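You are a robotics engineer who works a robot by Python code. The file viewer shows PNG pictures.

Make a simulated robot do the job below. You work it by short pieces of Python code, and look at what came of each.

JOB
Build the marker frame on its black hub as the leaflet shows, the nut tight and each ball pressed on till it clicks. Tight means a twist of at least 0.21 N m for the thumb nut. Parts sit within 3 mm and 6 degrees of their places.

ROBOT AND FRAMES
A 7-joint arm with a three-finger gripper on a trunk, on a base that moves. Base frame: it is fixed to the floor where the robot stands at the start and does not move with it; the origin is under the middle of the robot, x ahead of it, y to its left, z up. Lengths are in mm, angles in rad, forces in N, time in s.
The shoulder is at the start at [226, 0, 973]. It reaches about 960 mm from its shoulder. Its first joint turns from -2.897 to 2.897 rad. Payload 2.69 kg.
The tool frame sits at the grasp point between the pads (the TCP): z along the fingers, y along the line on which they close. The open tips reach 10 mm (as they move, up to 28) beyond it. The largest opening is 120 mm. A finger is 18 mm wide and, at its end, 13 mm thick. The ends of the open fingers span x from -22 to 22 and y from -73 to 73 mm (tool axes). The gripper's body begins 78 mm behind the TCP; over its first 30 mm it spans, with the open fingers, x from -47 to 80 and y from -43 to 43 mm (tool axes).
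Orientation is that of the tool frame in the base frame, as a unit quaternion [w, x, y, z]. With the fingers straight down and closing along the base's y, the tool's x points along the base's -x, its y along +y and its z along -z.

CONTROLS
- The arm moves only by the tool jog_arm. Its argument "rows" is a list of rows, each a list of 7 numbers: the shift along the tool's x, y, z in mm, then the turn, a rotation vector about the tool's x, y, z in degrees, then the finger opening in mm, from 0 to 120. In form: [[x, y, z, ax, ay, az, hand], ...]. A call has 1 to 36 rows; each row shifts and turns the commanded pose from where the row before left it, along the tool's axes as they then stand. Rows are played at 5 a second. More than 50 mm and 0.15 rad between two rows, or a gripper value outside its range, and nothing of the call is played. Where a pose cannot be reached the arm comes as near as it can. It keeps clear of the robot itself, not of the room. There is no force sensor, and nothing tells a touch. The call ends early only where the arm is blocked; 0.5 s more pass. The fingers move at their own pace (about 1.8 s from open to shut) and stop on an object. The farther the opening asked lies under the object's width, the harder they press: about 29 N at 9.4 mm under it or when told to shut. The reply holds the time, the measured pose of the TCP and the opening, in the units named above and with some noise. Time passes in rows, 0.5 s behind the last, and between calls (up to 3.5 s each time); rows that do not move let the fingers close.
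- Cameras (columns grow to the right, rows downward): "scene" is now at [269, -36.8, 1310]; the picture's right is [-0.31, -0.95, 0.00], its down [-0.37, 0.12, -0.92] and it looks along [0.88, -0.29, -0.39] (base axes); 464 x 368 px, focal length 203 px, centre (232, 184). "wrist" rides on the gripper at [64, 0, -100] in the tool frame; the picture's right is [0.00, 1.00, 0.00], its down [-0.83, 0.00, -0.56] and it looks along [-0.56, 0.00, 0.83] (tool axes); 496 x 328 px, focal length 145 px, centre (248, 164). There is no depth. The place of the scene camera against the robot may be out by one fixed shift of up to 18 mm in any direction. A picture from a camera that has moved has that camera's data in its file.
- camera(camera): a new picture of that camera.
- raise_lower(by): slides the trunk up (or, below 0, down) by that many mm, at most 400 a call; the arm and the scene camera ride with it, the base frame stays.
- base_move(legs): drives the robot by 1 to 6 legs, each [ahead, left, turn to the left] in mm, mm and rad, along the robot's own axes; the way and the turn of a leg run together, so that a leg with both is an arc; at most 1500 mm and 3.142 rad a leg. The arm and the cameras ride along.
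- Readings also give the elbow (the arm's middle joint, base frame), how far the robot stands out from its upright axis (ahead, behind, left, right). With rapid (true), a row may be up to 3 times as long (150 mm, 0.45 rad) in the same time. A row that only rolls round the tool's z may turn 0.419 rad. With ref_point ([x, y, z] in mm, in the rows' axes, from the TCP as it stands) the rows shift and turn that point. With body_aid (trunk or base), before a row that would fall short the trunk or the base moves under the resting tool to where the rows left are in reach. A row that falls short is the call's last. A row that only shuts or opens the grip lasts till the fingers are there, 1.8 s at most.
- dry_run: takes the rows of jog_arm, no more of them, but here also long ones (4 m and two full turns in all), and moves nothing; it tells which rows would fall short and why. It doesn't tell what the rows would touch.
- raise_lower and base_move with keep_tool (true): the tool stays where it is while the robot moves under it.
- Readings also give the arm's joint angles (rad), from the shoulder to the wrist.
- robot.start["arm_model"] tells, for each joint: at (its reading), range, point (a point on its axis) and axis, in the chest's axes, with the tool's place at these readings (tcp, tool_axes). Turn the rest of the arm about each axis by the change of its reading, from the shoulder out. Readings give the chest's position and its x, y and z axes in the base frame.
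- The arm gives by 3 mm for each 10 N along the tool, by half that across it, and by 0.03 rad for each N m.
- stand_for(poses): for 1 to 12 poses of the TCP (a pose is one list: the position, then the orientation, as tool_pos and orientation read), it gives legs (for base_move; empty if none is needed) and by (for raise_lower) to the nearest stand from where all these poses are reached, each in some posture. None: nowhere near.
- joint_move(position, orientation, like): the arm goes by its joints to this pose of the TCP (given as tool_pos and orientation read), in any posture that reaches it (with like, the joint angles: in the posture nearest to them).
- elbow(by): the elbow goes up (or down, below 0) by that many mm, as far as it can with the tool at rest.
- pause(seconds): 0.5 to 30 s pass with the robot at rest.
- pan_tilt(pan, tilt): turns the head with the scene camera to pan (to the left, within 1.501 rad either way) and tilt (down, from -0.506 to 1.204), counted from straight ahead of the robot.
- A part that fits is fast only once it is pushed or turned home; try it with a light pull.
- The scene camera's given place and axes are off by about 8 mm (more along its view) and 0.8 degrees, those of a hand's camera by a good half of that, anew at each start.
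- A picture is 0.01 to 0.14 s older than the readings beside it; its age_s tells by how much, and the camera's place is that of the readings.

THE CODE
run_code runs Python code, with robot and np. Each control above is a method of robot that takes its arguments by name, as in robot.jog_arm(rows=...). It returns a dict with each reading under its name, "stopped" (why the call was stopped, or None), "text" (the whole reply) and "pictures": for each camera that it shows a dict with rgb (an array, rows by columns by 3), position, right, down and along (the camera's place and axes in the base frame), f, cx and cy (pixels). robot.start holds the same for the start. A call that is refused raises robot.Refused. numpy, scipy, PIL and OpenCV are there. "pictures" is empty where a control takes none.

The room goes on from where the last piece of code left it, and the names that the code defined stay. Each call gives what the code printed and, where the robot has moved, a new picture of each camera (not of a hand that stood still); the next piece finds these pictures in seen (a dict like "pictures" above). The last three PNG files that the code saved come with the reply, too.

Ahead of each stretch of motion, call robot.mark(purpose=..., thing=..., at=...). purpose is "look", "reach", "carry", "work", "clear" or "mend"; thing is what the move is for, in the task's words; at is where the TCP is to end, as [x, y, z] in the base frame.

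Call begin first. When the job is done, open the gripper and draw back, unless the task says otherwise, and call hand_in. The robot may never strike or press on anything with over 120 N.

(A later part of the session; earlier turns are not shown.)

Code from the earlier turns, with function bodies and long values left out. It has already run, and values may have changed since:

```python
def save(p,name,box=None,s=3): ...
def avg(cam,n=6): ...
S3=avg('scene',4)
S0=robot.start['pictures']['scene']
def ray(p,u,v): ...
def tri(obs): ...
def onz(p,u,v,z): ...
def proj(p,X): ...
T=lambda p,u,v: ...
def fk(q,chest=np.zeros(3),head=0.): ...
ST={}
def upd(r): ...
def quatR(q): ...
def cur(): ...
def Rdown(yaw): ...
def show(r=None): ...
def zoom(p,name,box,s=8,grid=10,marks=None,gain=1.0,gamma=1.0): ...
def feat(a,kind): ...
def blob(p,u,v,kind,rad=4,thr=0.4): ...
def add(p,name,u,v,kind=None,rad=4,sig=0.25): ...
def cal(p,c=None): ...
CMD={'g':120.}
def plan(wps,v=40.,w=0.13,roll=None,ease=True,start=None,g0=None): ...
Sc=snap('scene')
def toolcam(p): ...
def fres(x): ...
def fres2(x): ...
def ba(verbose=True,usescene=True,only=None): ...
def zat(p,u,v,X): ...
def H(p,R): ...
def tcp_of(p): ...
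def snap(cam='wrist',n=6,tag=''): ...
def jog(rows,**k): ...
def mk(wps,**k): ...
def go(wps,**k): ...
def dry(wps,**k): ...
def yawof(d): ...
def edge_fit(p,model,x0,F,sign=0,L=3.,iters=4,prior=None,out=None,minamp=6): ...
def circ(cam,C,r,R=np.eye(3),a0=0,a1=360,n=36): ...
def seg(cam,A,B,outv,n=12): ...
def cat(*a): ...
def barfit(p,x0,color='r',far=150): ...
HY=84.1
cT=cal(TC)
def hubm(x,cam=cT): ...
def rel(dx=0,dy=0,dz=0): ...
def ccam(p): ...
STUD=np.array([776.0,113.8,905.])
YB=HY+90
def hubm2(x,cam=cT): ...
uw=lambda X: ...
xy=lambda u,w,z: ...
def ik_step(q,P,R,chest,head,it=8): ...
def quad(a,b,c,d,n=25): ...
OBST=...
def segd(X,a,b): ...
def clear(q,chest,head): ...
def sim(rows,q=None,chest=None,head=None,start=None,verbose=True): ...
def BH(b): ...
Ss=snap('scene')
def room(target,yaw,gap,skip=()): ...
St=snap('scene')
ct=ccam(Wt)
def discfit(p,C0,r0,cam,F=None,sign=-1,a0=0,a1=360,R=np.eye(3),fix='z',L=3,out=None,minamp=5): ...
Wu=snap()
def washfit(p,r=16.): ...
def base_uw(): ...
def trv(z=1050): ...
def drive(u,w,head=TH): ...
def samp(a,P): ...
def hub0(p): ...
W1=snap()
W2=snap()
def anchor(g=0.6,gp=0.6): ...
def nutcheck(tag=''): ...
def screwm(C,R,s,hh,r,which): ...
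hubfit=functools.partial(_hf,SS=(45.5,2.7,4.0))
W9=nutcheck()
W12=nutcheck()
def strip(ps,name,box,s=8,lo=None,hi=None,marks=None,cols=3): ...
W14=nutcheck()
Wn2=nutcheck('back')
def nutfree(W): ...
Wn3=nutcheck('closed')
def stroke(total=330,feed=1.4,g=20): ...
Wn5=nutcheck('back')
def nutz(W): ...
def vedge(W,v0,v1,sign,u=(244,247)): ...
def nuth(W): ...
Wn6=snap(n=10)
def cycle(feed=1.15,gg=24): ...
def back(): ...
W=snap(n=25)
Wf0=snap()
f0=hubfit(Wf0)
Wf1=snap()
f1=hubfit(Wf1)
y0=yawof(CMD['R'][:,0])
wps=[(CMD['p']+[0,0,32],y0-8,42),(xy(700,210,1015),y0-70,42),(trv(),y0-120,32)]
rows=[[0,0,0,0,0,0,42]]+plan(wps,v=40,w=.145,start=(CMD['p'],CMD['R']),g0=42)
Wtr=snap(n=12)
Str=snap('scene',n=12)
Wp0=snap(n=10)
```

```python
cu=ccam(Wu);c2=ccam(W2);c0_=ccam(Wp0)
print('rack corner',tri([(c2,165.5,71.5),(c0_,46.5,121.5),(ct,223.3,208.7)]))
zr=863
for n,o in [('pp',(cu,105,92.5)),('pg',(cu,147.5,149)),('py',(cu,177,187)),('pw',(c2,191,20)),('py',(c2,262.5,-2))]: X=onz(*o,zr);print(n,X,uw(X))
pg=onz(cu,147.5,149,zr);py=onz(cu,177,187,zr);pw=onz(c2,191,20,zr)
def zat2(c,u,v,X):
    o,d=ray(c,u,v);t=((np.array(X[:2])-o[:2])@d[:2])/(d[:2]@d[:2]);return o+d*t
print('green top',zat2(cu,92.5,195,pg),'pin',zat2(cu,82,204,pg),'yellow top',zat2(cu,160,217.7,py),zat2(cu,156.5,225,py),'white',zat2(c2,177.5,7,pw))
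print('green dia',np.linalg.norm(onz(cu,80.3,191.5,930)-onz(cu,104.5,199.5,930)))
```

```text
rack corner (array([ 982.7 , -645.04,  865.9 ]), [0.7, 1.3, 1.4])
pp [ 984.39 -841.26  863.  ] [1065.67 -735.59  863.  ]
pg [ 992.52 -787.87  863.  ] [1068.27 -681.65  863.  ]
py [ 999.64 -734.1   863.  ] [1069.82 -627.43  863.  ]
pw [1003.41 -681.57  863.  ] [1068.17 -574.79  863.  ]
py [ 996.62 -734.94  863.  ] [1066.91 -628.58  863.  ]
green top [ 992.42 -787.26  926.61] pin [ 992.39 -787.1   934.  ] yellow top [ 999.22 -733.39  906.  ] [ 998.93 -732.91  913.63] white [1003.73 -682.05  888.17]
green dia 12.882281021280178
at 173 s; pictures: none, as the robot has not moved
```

```python
POST={'yellow':np.array([997.5,-734.5,43]),'white':np.array([1003.3,-681.6,25]),'green':np.array([992,-787.6,64]),'purple':np.array([985.5,-840.8,83])}
def togo(wps,**k):
    rows=mk(wps,**k);sim(rows);r=jog(rows);anchor(.5,.5);return r
P=POST['yellow']*[1,1,0]+[0,0,955]
togo([(xy(720,-600,1045),245,32),(xy(930,-625,1015),200,32),(P+[-4,0,20],YB,32),(P,YB,32)],v=42)
Wy1=snap();zoom(Wy1,'a.png',(150,90,350,240),6,gamma=.8,marks=[proj(ccam(Wy1),[*POST['yellow'][:2],z]) for z in(863,906)])
```

```text
sim: rows 14 clear 39 fore wallB ikerr 0.0 q [ 0.45  1.95 -1.76  0.97  1.99 -1.63  0.49] elbow uw [ 737.01 -769.92 1153.51]
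t 175.7 tcp [ 999.1 -733.4  952.2] yaw 174.38 z-axis [   -4.     0. -1000.] gap 32.2 q [0.461, 1.862, -1.602, 0.969, 1.831, -1.712, 0.518] elbow [658.8, -847.8, 1128.5] base [126.8, -668.5, -0.108] chest z 1026.7 
pic 83 tcp [ 999.1  -734.4   952.77] err vs cmd [ 0.8  -0.46 -0.83] rot err mrad [ 2.32  1.31 -0.41]
at 176 s; pictures: scene, wrist, a.png
```

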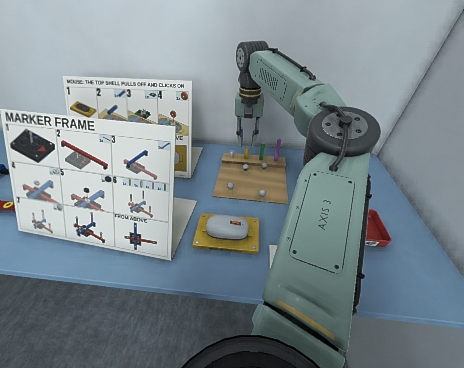

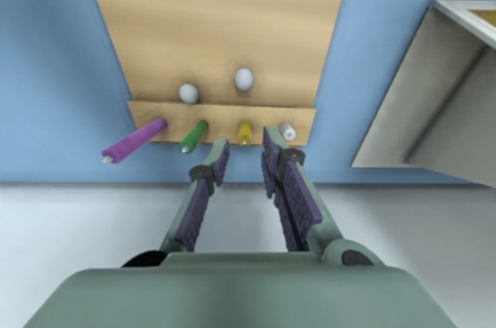

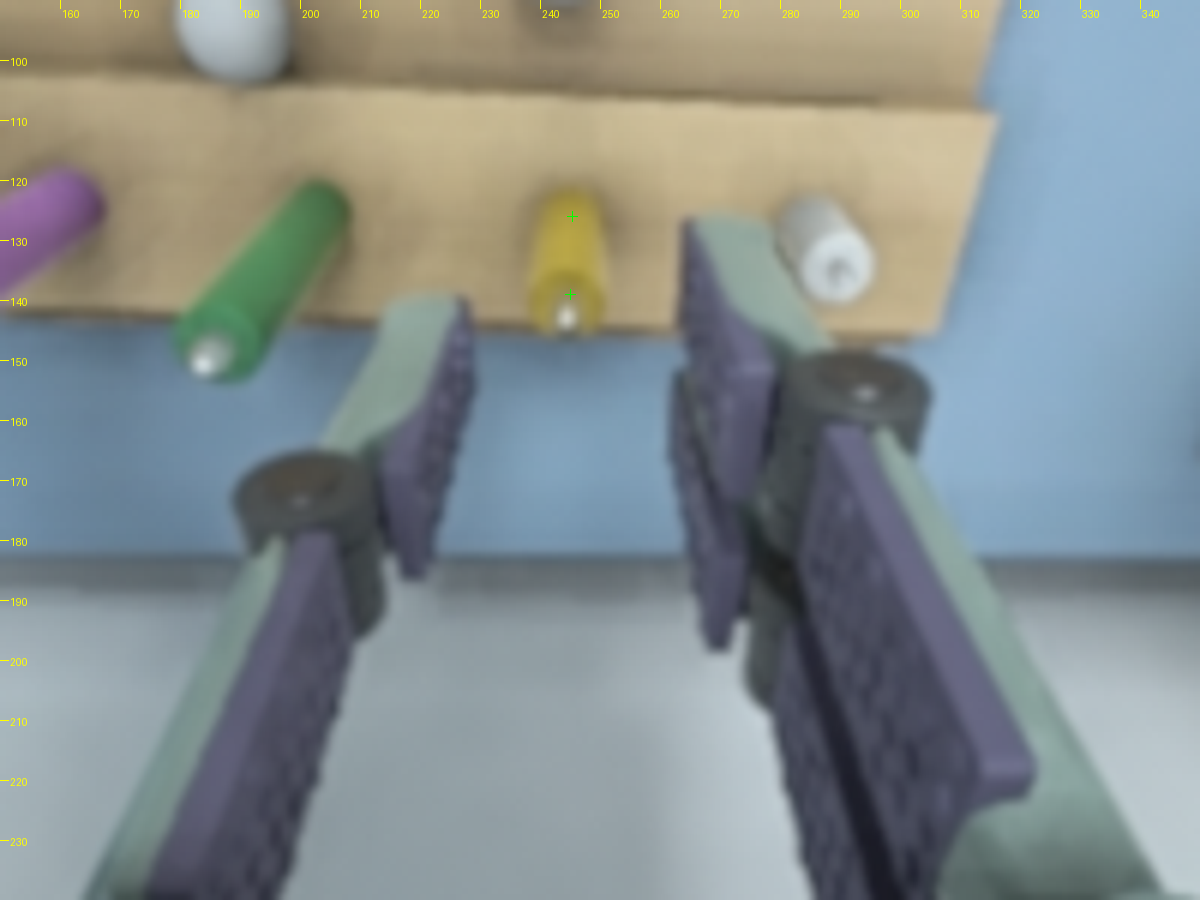

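```python
def sil(cam,A,B,r,n=10,side=(1,-1)):
    A=np.array(A,float);B=np.array(B,float);ax=(B-A)/np.linalg.norm(B-A);v=cam['position']-A;v=v-ax*(v@ax);D=np.linalg.norm(v);v/=D;s=np.cross(ax,v)
    out=[]
    for sg in side:
        nn=v*r/D+sg*s*np.sqrt(1-(r/D)**2);out.append(seg(cam,A+nn*r,B+nn*r,nn,n))
    return cat(*out)
def arc(cam,C,r,facing,half=60,n=14):
    v=(cam['position']-C)*facing;a=np.degrees(np.arctan2(v[1],v[0]));return circ(cam,C,r,np.eye(3),a-half,a+half+1,n)
def chroma(a,col):
    r,g,b=a[...,0],a[...,1],a[...,2];s=r+g+b+30
    return 400*{'yellow':(g-b)/s,'green':(g-(r+b)/2)/s,'purple':((r+b)/2-g)/s,'white':(b-r)/s}[col]
def postfit(p,cam,X0,zb,zt,col,r0=6.5,out=None,top=True,L=3):
    m=lambda x:cat(sil(cam,[x[0],x[1],zb+2],[x[0],x[1],min(zt,zb+28)-2],x[2]),arc(cam,np.array([x[0],x[1],zb]),x[2],1))
    return edge_fit(p,m,[X0[0],X0[1],r0],chroma(p['rgb'],col),-1,L=L,out=out,minamp=2)
c=ccam(Wy1);e=[]
for n in POST: print(n,postfit(Wy1,c,POST[n],863.5,863.5+POST[n][2],n,out=e))
X=postfit(Wy1,c,POST['yellow'],863.5,906,'yellow')[0]
G=np.array([X[0],X[1]-0.6,899.5])
go([(G+[0,0,22],YB,32),(G,YB,32)],v=18);anchor(.4,.4)
Wy2=snap();c_=ccam(Wy2);e=[]
for z in(861,863.5,866): print(z,postfit(Wy1,c,X,z,906,'yellow')[0],postfit(Wy2,c_,X,z,906,'yellow',out=e))
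print(CMD['p']);zoom(Wy2,'a.png',(205,115,285,195),12,gamma=.8,marks=e)
```

```text
yellow (array([ 997.68, -735.05,    6.3 ]), 0.34744946988475794, 34)
white (array([1004.2 , -680.88,    6.63]), 0.5743040000253139, 34)
green (array([ 990.55, -789.72,    5.96]), 0.07555083144093908, 34)
purple (array([ 983.32, -843.78,    7.  ]), 0.1309802575813394, 34)
t 177.0 tcp [ 997.8 -734.8  898.8] yaw 174.38 z-axis [   -2.     2. -1000.] gap 32.2 q [0.496, 1.799, -1.634, 1.051, 1.801, -1.63, 0.552] elbow [659.0, -863.6, 1104.7] base [126.8, -668.5, -0.108] chest z 1026.0 
pic 84 tcp [ 999.2  -734.59  898.33] err vs cmd [ 1.47  0.72 -0.89] rot err mrad [ 2.02  1.53 -0.4 ]
861 [ 998.54 -735.15    6.4 ] (array([ 998.95, -735.37,    6.04]), 0.13139445563779803, 34)
863.5 [ 997.68 -735.05    6.3 ] (array([ 997.75, -735.24,    5.93]), 0.1328554059369335, 34)
866 [ 996.83 -734.93    6.21] (array([ 996.56, -735.1 ,    5.83]), 0.1399000751350853, 34)
[ 997.73 -735.31  899.22]
at 177 s; pictures: scene, wrist, a.png
```

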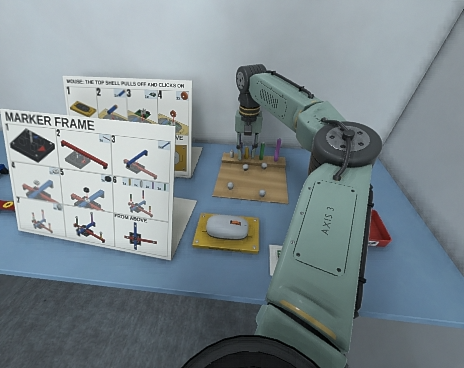

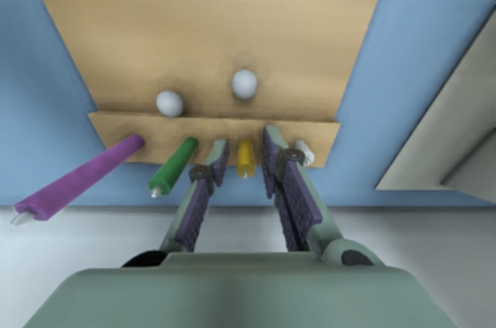

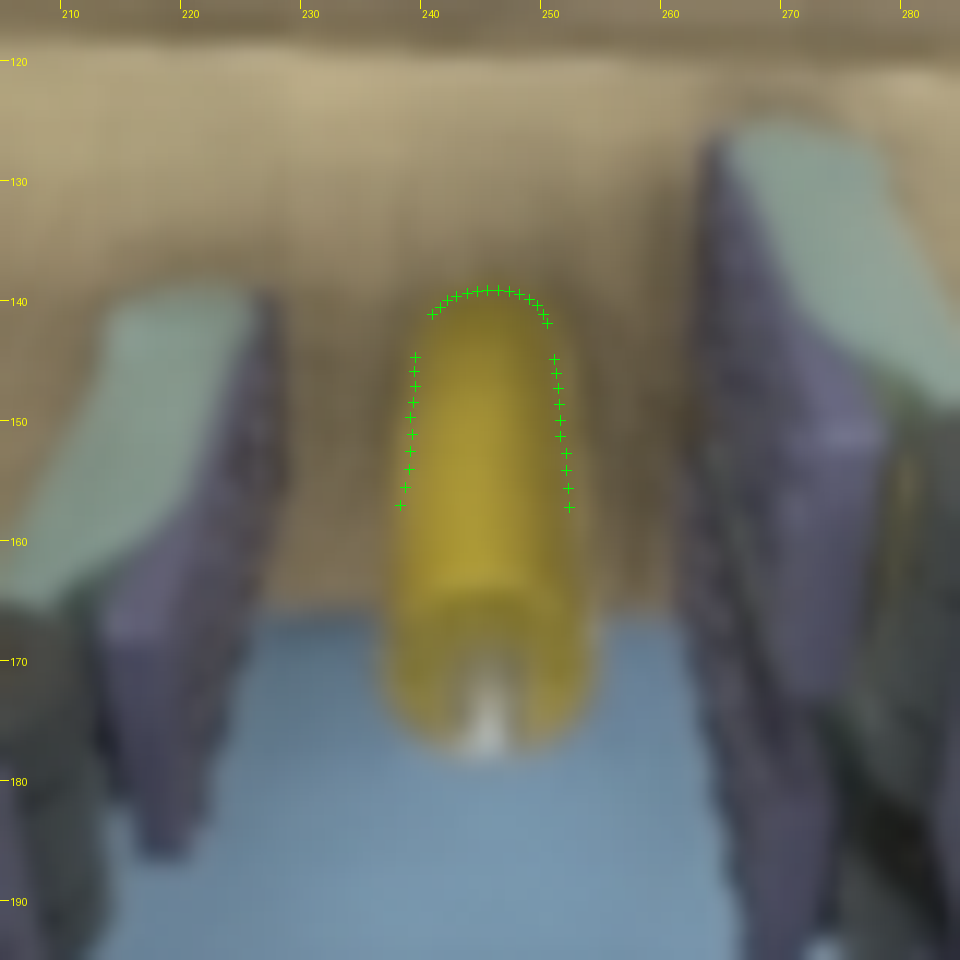

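```python
jog([[0,-0.3,0,0,0,0,0]]);Wy3=snap()
robot.mark(purpose="carry", thing="yellow post", at=[758,-60,911])
jog([[0,0,-a,0,0,0,0] for a in(3,6,10,12)]);Wy4=snap(n=10)
strip([Wy3,Wy4],'a.png',(220,120,272,190),13,lo=0,hi=200)
```

```text
t 178.0 tcp [ 998.  -736.   900.2] yaw 174.38 z-axis [   -2.     2. -1000.] gap 12.9 q [0.497, 1.798, -1.634, 1.051, 1.801, -1.63, 0.55] elbow [662.1, -865.7, 1104.2] base [126.8, -668.5, -0.108] chest z 1026.0 
pic 85 tcp [ 998.43 -735.55  898.8 ] err vs cmd [ 0.74  0.06 -0.42] rot err mrad [4.09 0.24 0.1 ]
t 179.2 tcp [ 997.5 -735.5  930.7] yaw 174.38 z-axis [   -2.     2. -1000.] gap 12.9 q [0.482, 1.841, -1.623, 1.012, 1.831, -1.672, 0.532] elbow [658.0, -855.5, 1120.7] base [126.8, -668.5, -0.108] chest z 1026.4 
pic 86 tcp [ 998.03 -733.2   931.39] err vs cmd [0.31 2.43 1.17] rot err mrad [4.3  0.33 0.5 ]
at 179 s; pictures: scene, wrist, a.png
```

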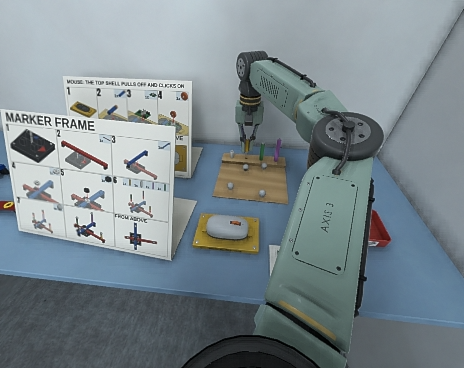

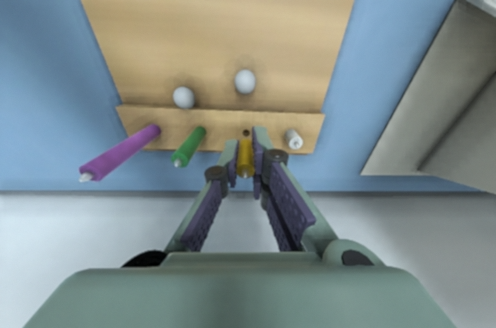

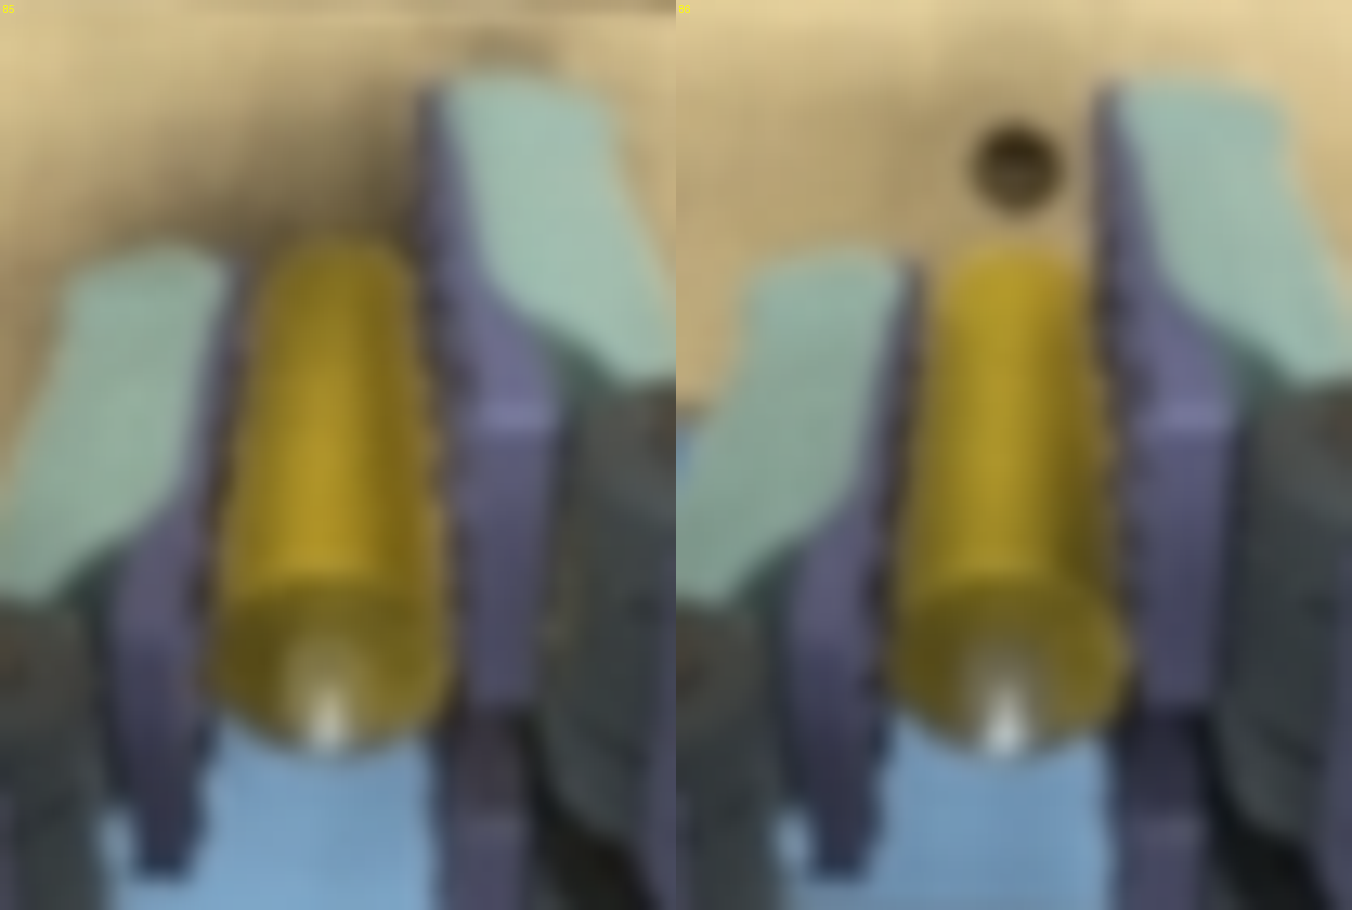

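```python
def heldpost(p,col,zb=35.7,Hh=43,out=None,r=6.5):
    # tool frame: foot (shoulder) at z=zb, top at zb-Hh
    F=chroma(p['rgb'],col)
    m=lambda x:cat(sil(cT,[x[0],x[1],zb-1],[x[0],x[1],zb-7],x[2],6),arc(cT,np.array([x[0],x[1],zb]),x[2],1,60,20))
    a=edge_fit(p,m,[0,0,r],F,-1,L=2.5,out=out,minamp=2)
    return a
e=[];print('foot before closing',heldpost(Wy2,'yellow'),'closed',heldpost(Wy3,'yellow'),'lifted',heldpost(Wy4,'yellow',out=e))
print('rack hole',discfit(Wy4,onz(cT,246.3,133,66.7),4,cT,sign=1))
for p in(Wy2,Wy3,Wy4): print('top',edge_fit(p,lambda x:cat(arc(cT,x[:3],6.5,-1,70,20),arc(cT,x[:3],6.5,1,40,12)),[0,0,-7],p['rgb'][...,0]-p['rgb'][...,2],0,L=2.5,minamp=2))
g=0;p0=CMD['p']
togo([(p0+[-8,0,45],YB,g),(xy(900,-622,1025),YB,g),(xy(715,-590,1048),YB,g),(trv(),YB,g)],v=42)
Wy5=snap(n=10);print(heldpost(Wy5,'yellow'));Sy5=snap('scene',n=10)
strip([Wy4,Wy5],'a.png',(220,120,272,190),10,lo=0,hi=200,marks={0:e});zoom(Sy5,'b.png',(160,170,230,250),10)
```

```text
foot before closing (array([-0.  , -0.02,  5.9 ]), 0.12592817621231986, 32) closed (array([-0.55,  0.57,  6.4 ]), 0.5776205235672095, 32) lifted (array([-1.  ,  0.53,  6.54]), 0.2564921623824874, 32)
rack hole (array([0.05, 0.56, 4.08]), 0.052250439896408575, 48)
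top (array([ 12.16,   0.35, -25.55]), 0.49741593286325875, 24)
top (array([  8.32,   0.42, -20.72]), 0.13690909960683376, 20)
top (array([-0.8 ,  0.46, -9.95]), 0.5472831940413525, 31)
sim: rows 13 clear 41 fore wallB ikerr 0.0 q [ 1.12  2.16 -0.9   2.27  2.44 -1.61  1.37] elbow uw [ 567.59 -901.25 1245.94]
t 182.3 tcp [ 601.3 -620.1 1051.3] yaw 173.81 z-axis [    2.    -2. -1000.] gap 12.9 q [0.993, 2.016, -0.878, 2.267, 2.358, -1.74, 1.51] elbow [518.3, -957.8, 1203.5] base [126.8, -668.5, -0.108] chest z 1026.0 
pic 87 tcp [ 601.82 -618.54 1050.4 ] err vs cmd [ 0.97  0.98 -0.25] rot err mrad [ 0.38 -0.51 -3.37]
(array([-0.78,  0.11,  6.32]), 0.573342270810392, 31)
at 182 s; pictures: scene, wrist, a.png, b.png
```

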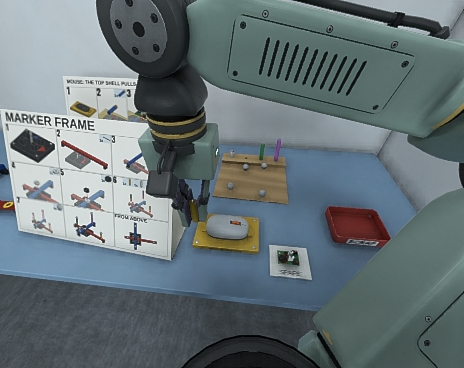

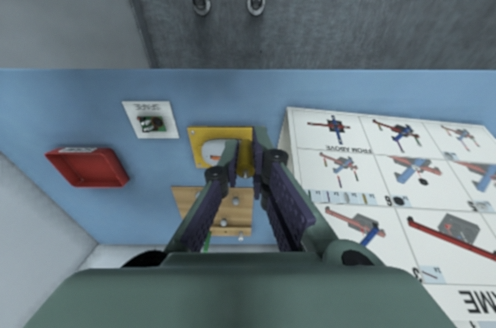

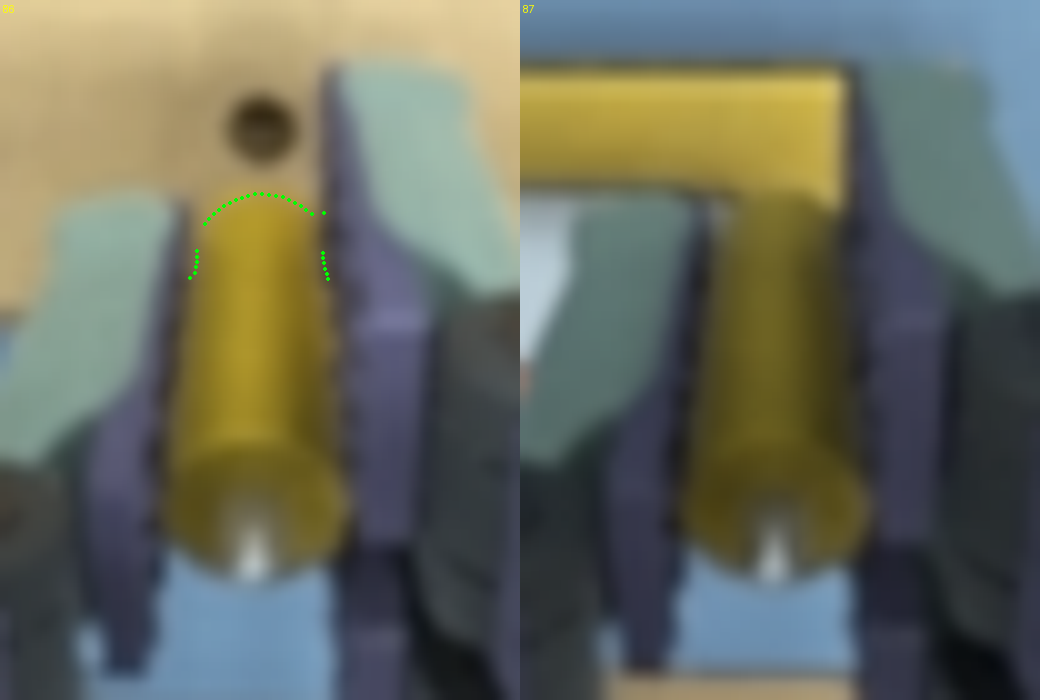

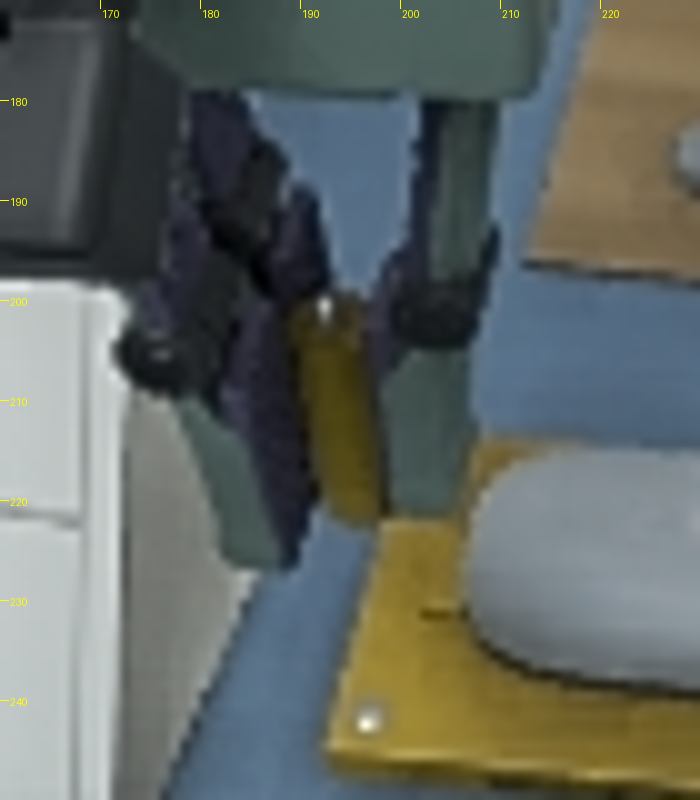

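```python
HOLE={'yellow':STUD*[1,1,0]+Rdown(HY)[:,0]*-175+[0,0,875],'green':STUD*[1,1,0]+Rdown(HY)[:,0]*75+[0,0,875],'purple':STUD*[1,1,0]+Rdown(HY-90)[:,0]*125+[0,0,885],'white':STUD*[1,1,0]+Rdown(HY-90)[:,0]*-75+[0,0,885]}
def trial(bu,bw,target,zs=(935,910),yaw=YB,verbose=True):
    b=base_uw();sh=xy(bu-b[0],bw-b[1],0);ch=np.array(ST['chest position'])+sh;p0=CMD['p']+sh;T=target*[1,1,0]
    wps=[((p0+T)*[.5,.5,0]+[0,0,1030],yaw,None),(T+[0,0,zs[0]+25],yaw,None),(T+[0,0,zs[1]],yaw,None)]
    rows=plan(wps,v=38,start=(p0,CMD['R']));print(bu,bw,end=' ');return sim(rows,chest=ch,start=(p0,CMD['R']))
for bu,bw in[(133,60),(133,137),(133,200),(100,100),(100,137),(80,60)]: trial(bu,bw,HOLE['yellow'])
```

```text
133 60 sim: rows 10 clear 26 wrist leaf ikerr 0.0 q [ 1.14  1.65 -1.28  2.1   1.79 -1.78  0.98] elbow uw [ 536.9  -254.8  1064.09]
133 137 sim: rows 11 clear 26 wrist leaf ikerr 0.0 q [ 1.27  1.55 -1.23  2.05  1.72 -1.88  0.79] elbow uw [ 495.02 -200.32 1031.82]
133 200 sim: rows 12 clear 26 wrist leaf ikerr 0.0 q [ 1.36  1.52 -1.22  1.97  1.67 -1.92  0.62] elbow uw [ 464.22 -148.26 1020.36]
100 100 sim: rows 11 clear 26 wrist leaf ikerr 0.0 q [ 1.15  1.62 -1.29  1.97  1.73 -1.81  0.84] elbow uw [ 501.17 -217.41 1053.9 ]
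100 137 sim: rows 11 clear 26 wrist leaf ikerr 0.0 q [ 1.21  1.58 -1.26  1.94  1.7  -1.85  0.75] elbow uw [ 483.55 -190.45 1041.  ]
80 60 sim: rows 11 clear 26 wrist leaf ikerr 0.0 q [ 1.05  1.67 -1.33  1.92  1.75 -1.76  0.9 ] elbow uw [ 512.81 -235.4  1071.4 ]
at 182 s; pictures: none, as the robot has not moved
```

```python
X,e=tri([(cal(Sc),352.7,115.3),(cal(Ss),4.3,108)]);print(uw(X),e)
X2,e=tri([(cal(S0),344.3,160.3),(cal(S3),70.3,151.7),(cal(St),175,126)]);print(uw(X2),e)
drive(133,137);anchor(.8,.5)
Wy6=snap(n=8);c=ccam(Wy6)
zoom(Wy6,'a.png',(120,110,320,240),6,gamma=.8,marks=[proj(c,X) for X in HOLE.values()])
```

```text
[ 849.    -68.91 1111.71] [0.0, 0.0]
[ 813.42 -483.44 1112.51] [1.0, 1.9, 2.2]
t 188.9 tcp [ 617.1  174.3 1052.1] yaw 173.93 z-axis [    2.    -0. -1000.] gap 12.9 q [0.995, 2.014, -0.878, 2.267, 2.358, -1.74, 1.51] elbow [532.7, -166.4, 1201.6] base [139.2, 123.8, -0.104] chest z 1026.9 
base uw [125.73 137.46   0.  ] cmd [ 617.1   174.3  1050.65] cmd yaw 174.19
pic 89 tcp [ 617.26  175.27 1051.54] err vs cmd [0.16 0.97 0.16] rot err mrad [ 1.75  1.09 -2.33]
at 189 s; pictures: scene, wrist, a.png
```

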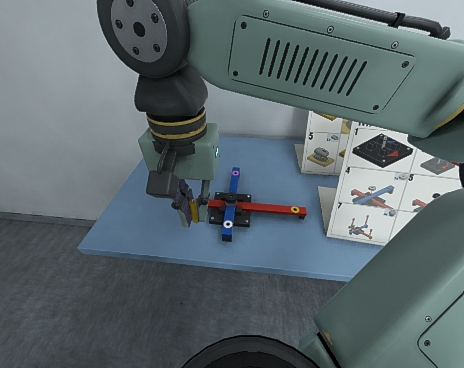

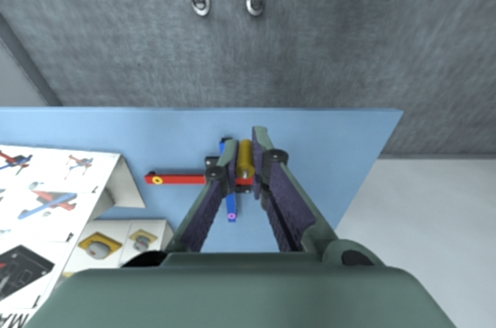

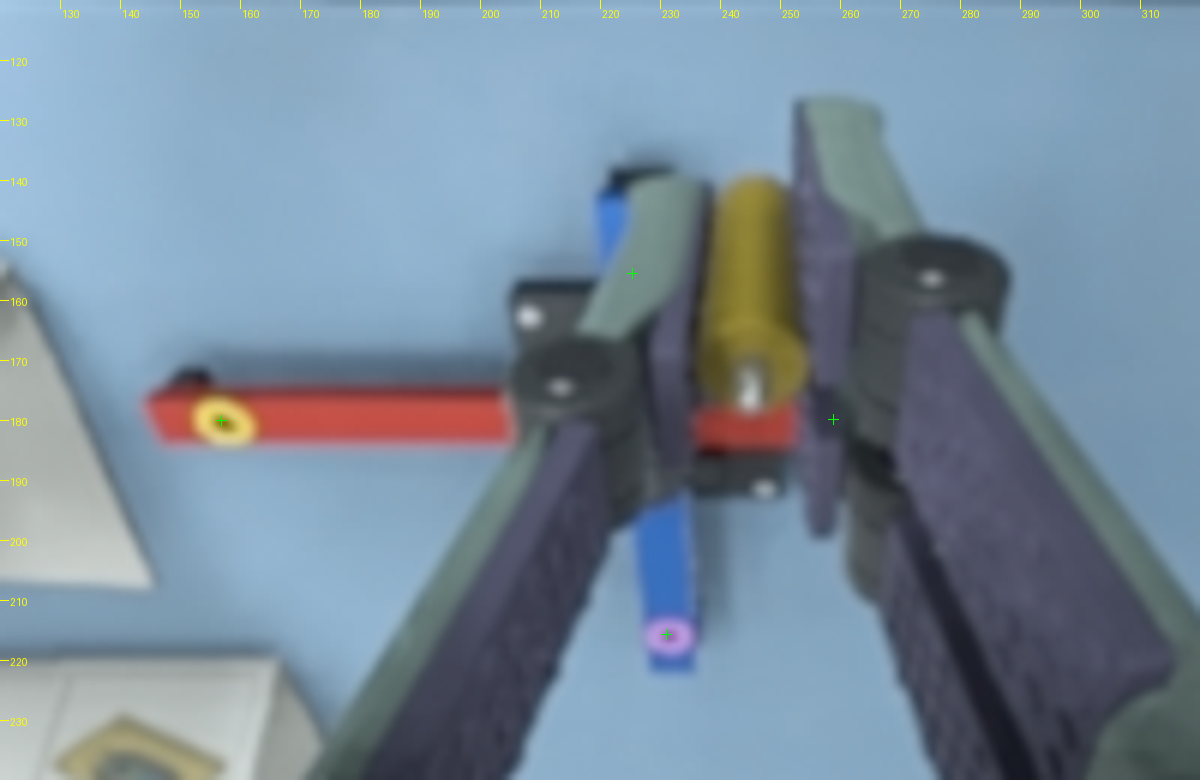

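```python
OBST['leaf']=np.r_[quad((700,-58,852),(660,-475,852),(812,-486,1115),(847,-67,1115)),quad((887,-74,852),(848,-492,852),(812,-486,1115),(847,-67,1115))]
P=HOLE['yellow']+[0.5,0,66]
togo([(xy(690,120,1020),YB,0),(P+[-3,4,22],YB,0),(P,YB,0)],v=38)
Wy7=snap(n=10);zoom(Wy7,'a.png',(205,105,285,185),12,gamma=.9,grid=5)
```

```text
sim: rows 10 clear 32 fing leaf ikerr 0.0 q [ 1.26  1.61 -1.19  1.99  1.77 -1.9   0.77] elbow uw [ 494.24 -193.23 1052.93]
t 191.3 tcp [757.1 -59.8 939.9] yaw 173.93 z-axis [   -0.    -2. -1000.] gap 12.9 q [1.325, 1.801, -1.311, 1.995, 1.888, -1.707, 0.724] elbow [446.8, -238.9, 1115.3] base [139.2, 124.0, -0.104] chest z 1026.2 
pic 90 tcp [757.4  -59.25 940.38] err vs cmd [-0.41  0.79 -0.07] rot err mrad [ 0.27  1.86 -2.97]
at 191 s; pictures: scene, wrist, a.png
```

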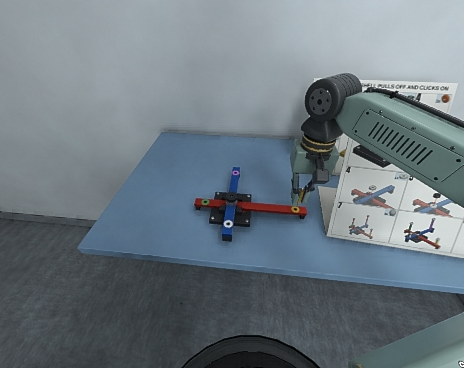

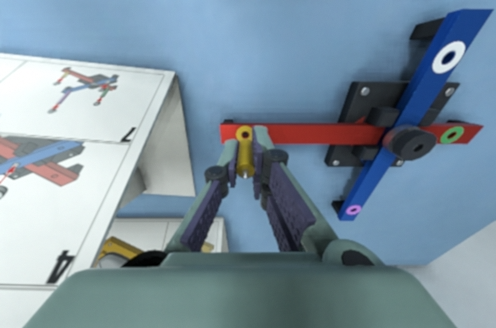

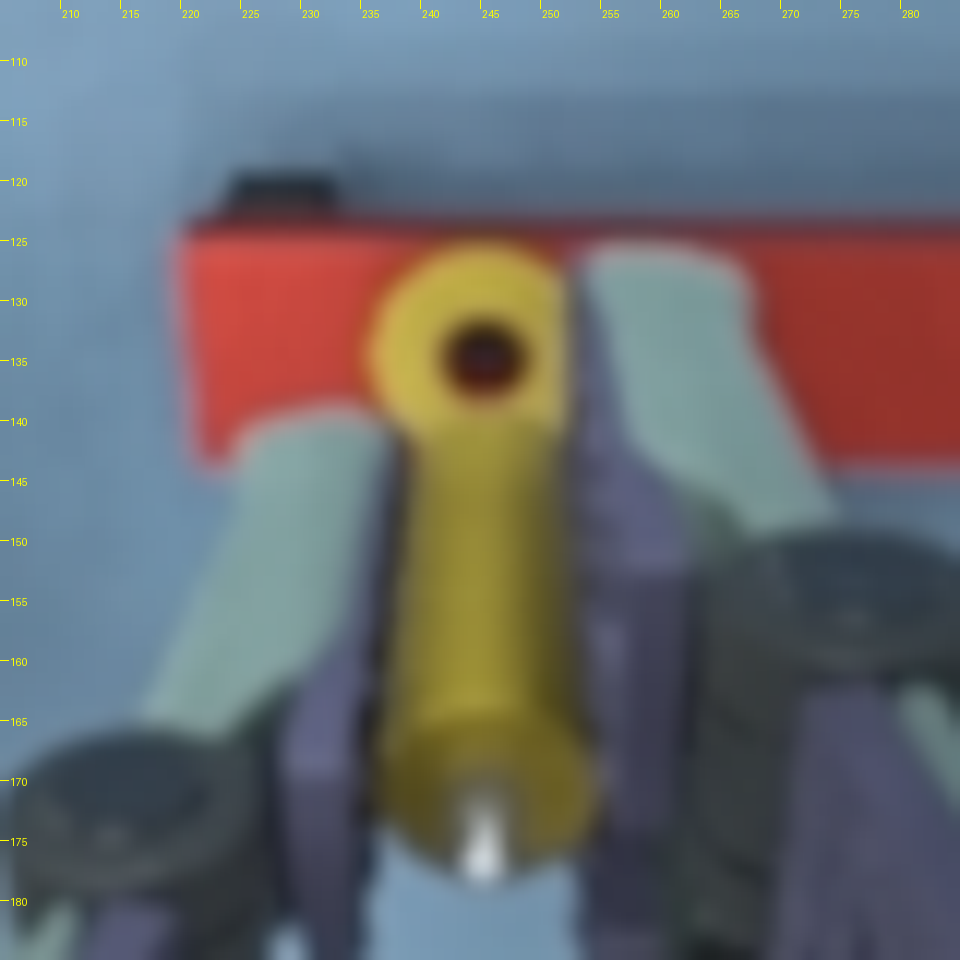

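```python
C,R,x,rms,n=hubfit(Wy7);print('hub',C,x,rms,n,'hole by hub',C+R@[0,-175,10])
def ringfit(p,col,z,X0=(0,0.5),arcs=(-95,40),inner=True,out=None,ro=11.5):
    a=p['rgb'];F={'yellow':a[...,1],'green':a[...,1],'purple':a[...,0],'white':a[...,0]}[col];res=[]
    if inner: res.append(edge_fit(p,lambda x:circ(cT,np.array([x[0],x[1],z]),x[2],np.eye(3),0,360,36),[X0[0],X0[1],4.3],F,1,L=2.5,out=out));X0=res[0][0]
    res.append(edge_fit(p,lambda x:circ(cT,np.array([x[0],x[1],z]),x[2],np.eye(3),*arcs,30),[X0[0],X0[1],ro],F,-1,L=2.5,out=out,prior=(None if inner else lambda x:[(x[2]-ro)*20])))
    return res
print(ringfit(Wy7,'yellow',65.2,(-1.5,-.5)))
zoom(Wy7,'a.png',(370,105,450,175),14,gamma=.6,grid=10)
```

```text
hub [ -0.85 174.83  75.34] [-0.89 -0.03  0.06  0.59 -0.43 -0.3 ] 0.2611384981261328 (111, 2) hole by hub [-0.12 -0.27 67.32]
[(array([-1.68, -0.48,  4.2 ]), 0.08518176918471919, 36), (array([-1.53, -0.46, 11.26]), 0.11557280137305573, 30)]
at 191 s; pictures: a.png
```

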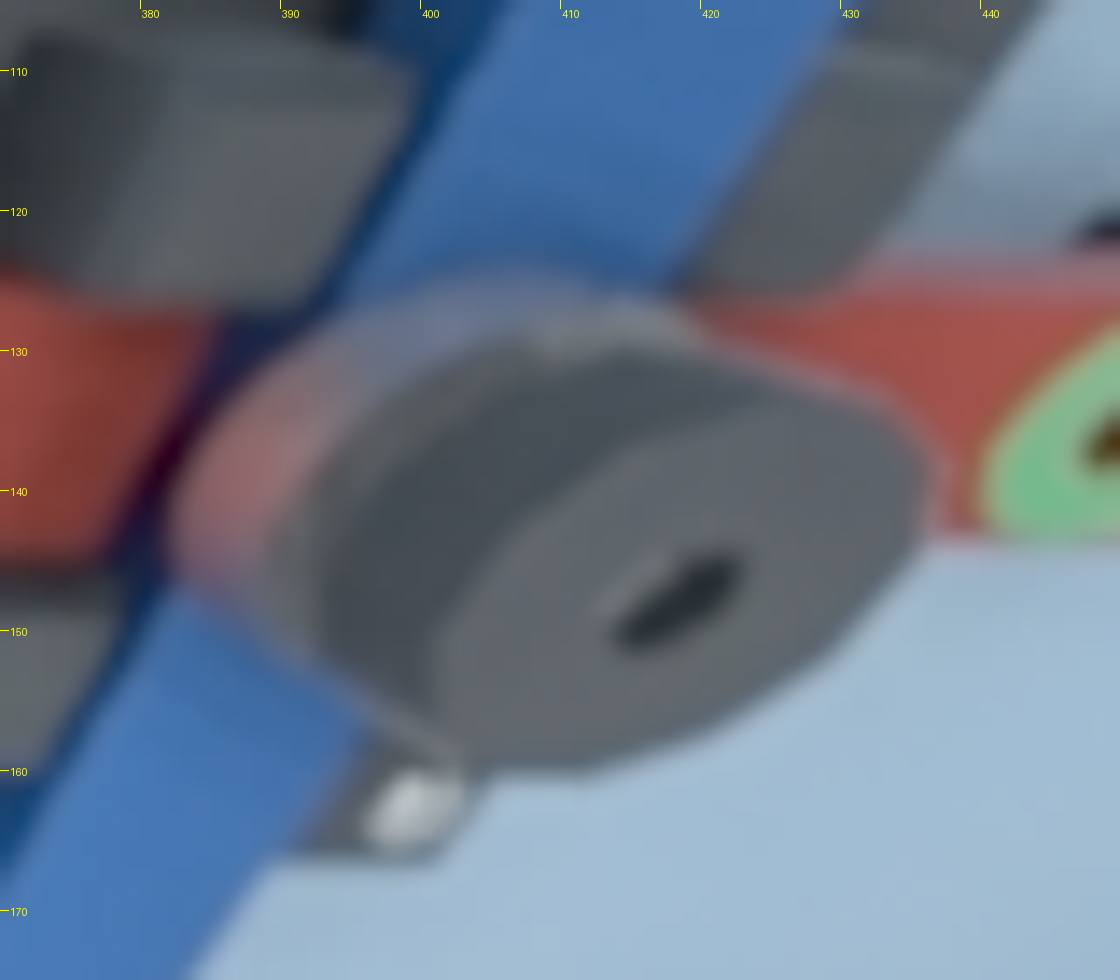

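```python
jog([[-1.1,-0.7,6,0,0,0,0],[-0.5,-0.3,7,0,0,0,0],[0,0,4,0,0,0,0]])
Wy8=snap(n=10);C,R,x,rms,n=hubfit(Wy8);print('hub',C,rms,n);e=[]
print(ringfit(Wy8,'yellow',C[2]-10,(0,.5),arcs=(-70,28),inner=False,out=e,ro=11.26*1.0))
strip([Wy8],'a.png',(220,120,272,160),20,lo=0,hi=200,marks=e)
strip([W1],'b.png',(60,95,125,130),16,lo=0,hi=160)
```

```text
t 192.2 tcp [759.4 -60.9 923. ] yaw 173.93 z-axis [    2.    -0. -1000.] gap 12.9 q [1.325, 1.777, -1.339, 2.007, 1.855, -1.688, 0.728] elbow [450.2, -238.5, 1109.2] base [139.2, 124.0, -0.104] chest z 1026.3 
pic 91 tcp [759.66 -60.72 923.79] err vs cmd [0.37 0.5  0.33] rot err mrad [ 0.62 -2.82 -3.02]
hub [  1.34 175.39  59.32] 0.3832149605226399 (107, 2)
[(array([-0.01,  0.18, 11.26]), 0.05974296650263839, 30)]
at 192 s; pictures: scene, wrist, a.png, b.png
```

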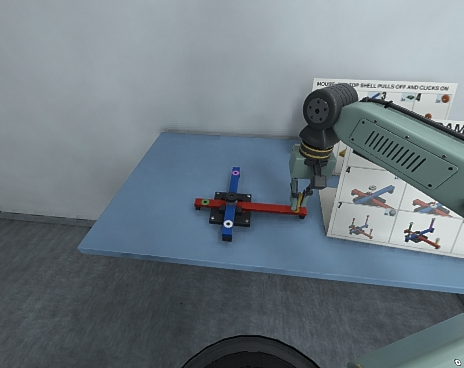

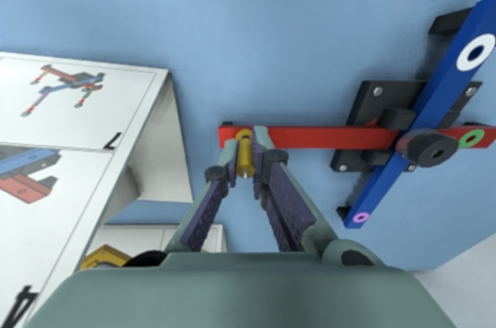

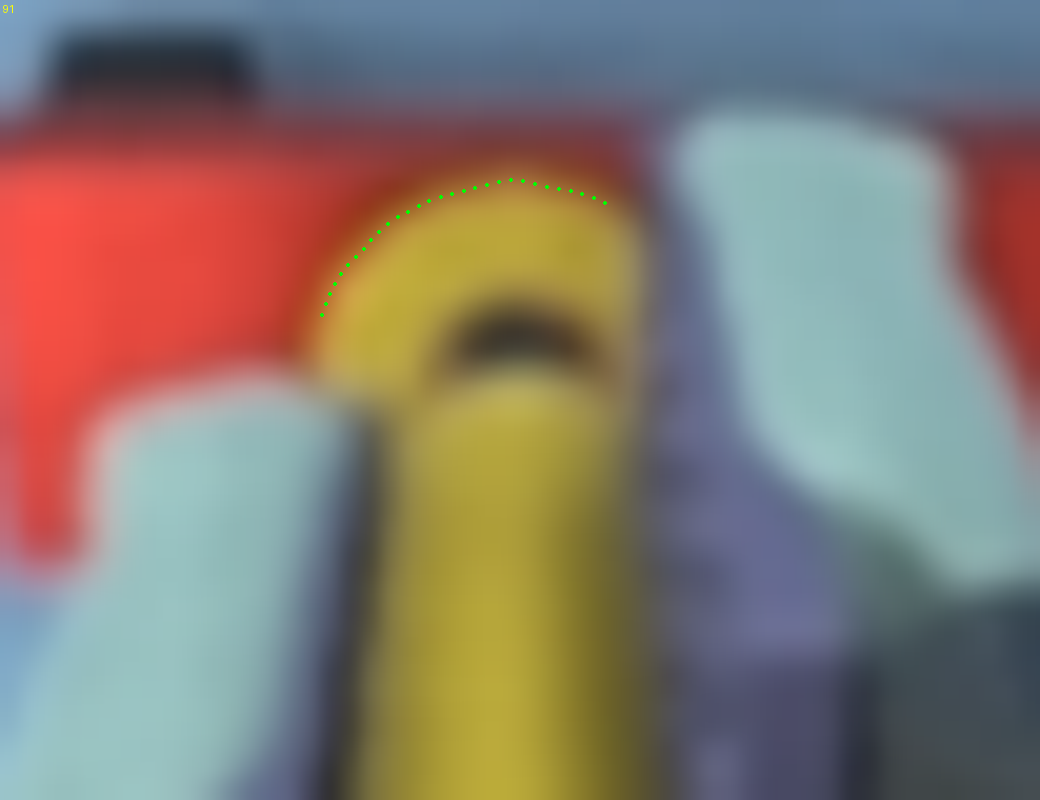

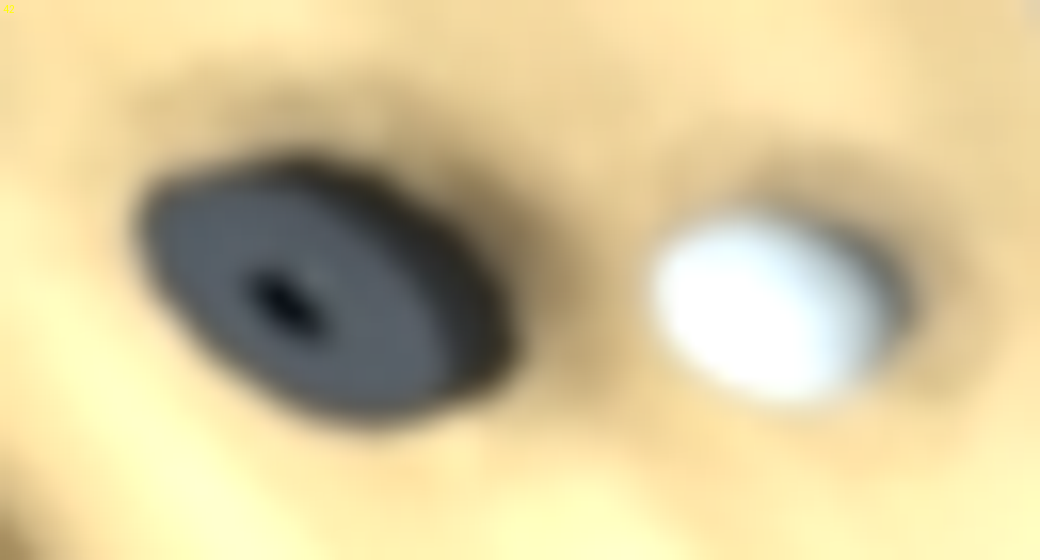

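```python
robot.mark(purpose="work", thing="yellow post", at=[759,-61,910])
def ringdepth(p,col,z0,X=(0.1,0.5),ro=11.26,arcs=(-45,25)):
    a=p['rgb'];F={'yellow':a[...,1],'green':a[...,1],'purple':a[...,0],'white':a[...,0]}[col]
    return edge_fit(p,lambda x:circ(cT,np.array([X[0],x[1],x[0]]),ro,np.eye(3),*arcs,24),[z0,X[1]],F,-1,L=3)
jog([[0.1,-0.35,3,0,0,0,0]]+[[0,0,2.5,0,0,0,0]]*4)
Wy9=snap(n=10);C,R,x,rms,n=hubfit(Wy9);print('hub',C,rms,n,ringdepth(Wy9,'yellow',38),CMD['p'])
strip([Wy8,Wy9],'a.png',(220,120,272,185),13,lo=0,hi=200)
```

```text
t 193.7 tcp [759.  -61.2 912.5] yaw 173.93 z-axis [    2.    -0. -1000.] gap 12.9 q [1.328, 1.758, -1.36, 2.021, 1.829, -1.676, 0.73] elbow [448.0, -244.4, 1101.6] base [139.2, 124.0, -0.104] chest z 1026.3 
pic 92 tcp [759.62 -59.5  911.92] err vs cmd [0.47 2.07 1.47] rot err mrad [ 0.9  -0.41 -3.14]
hub [  1.19 176.    46.39] 0.2880001028506501 (99, 2) (array([35.92,  0.77]), 0.09722382858503707, 24) [759.16 -61.57 910.45]
at 194 s; pictures: scene, wrist, a.png
```

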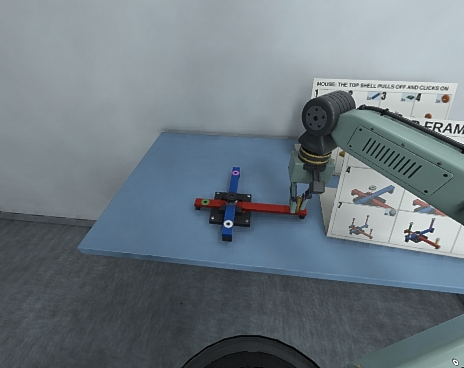

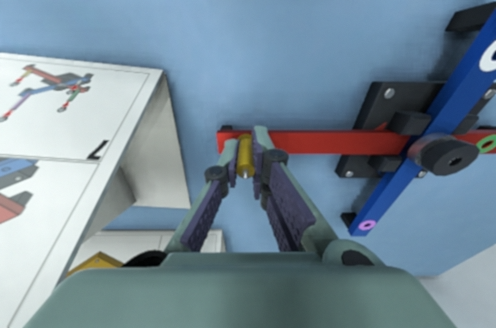

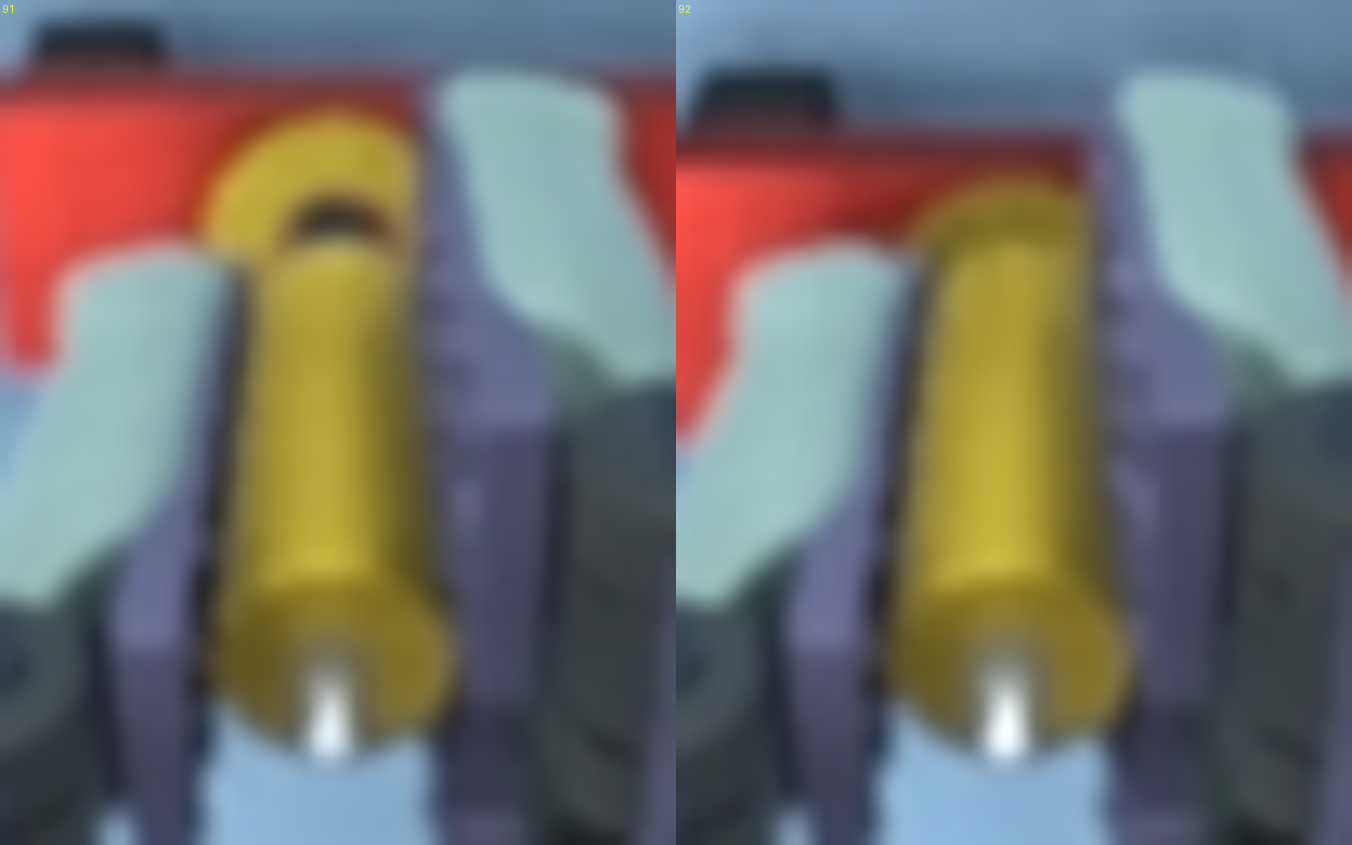

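```python
jog([[0,0,2.5,0,0,0,0],[0,0,2.5,0,0,0,0],[0,0,1.5,0,0,0,0],[0,0,0,0,0,0,0]])
Wy10=snap(n=10);C,R,x,rms,n=hubfit(Wy10);print('pressed: hub',C,rms,n,ringdepth(Wy10,'yellow',36),CMD['p'])
jog([[0,0,-4,0,0,0,0],[0,0,-3.5,0,0,0,0],[0,0,-2.5,0,0,0,0],[0,0,0,0,0,0,0]])
Wy11=snap(n=10);C,R,x,rms,n=hubfit(Wy11);print('pulled: hub',C,rms,n,ringdepth(Wy11,'yellow',36),CMD['p'])
strip([Wy9,Wy10,Wy11],'a.png',(220,120,272,185),9,lo=0,hi=200)
```

```text
t 194.5 tcp [758.6 -61.1 908.8] yaw 173.93 z-axis [    4.    -0. -1000.] gap 12.9 q [1.326, 1.752, -1.365, 2.023, 1.822, -1.672, 0.733] elbow [448.9, -243.1, 1099.3] base [139.2, 124.0, -0.104] chest z 1026.6 
pic 93 tcp [759.76 -59.89 908.95] err vs cmd [0.61 1.68 4.99] rot err mrad [ 1.83 -3.92 -4.45]
pressed: hub [  1.73 175.11  41.41] 0.22201857705031455 (90, 2) (array([33.19,  0.77]), 0.10702802330967716, 24) [759.16 -61.57 903.95]
t 195.4 tcp [758.9 -63.5 913.2] yaw 173.93 z-axis [    2.    -0. -1000.] gap 12.9 q [1.326, 1.758, -1.353, 2.018, 1.834, -1.682, 0.731] elbow [448.8, -242.0, 1100.7] base [139.2, 124.0, -0.104] chest z 1026.2 
pic 94 tcp [760.56 -60.35 914.12] err vs cmd [1.4  1.21 0.16] rot err mrad [ 0.78 -1.81 -3.71]
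pulled: hub [  0.93 175.95  49.38] 0.26585265820127746 (102, 2) (array([38.99,  0.82]), 0.13827459604825532, 24) [759.16 -61.56 913.95]
at 195 s; pictures: scene, wrist, a.png
```

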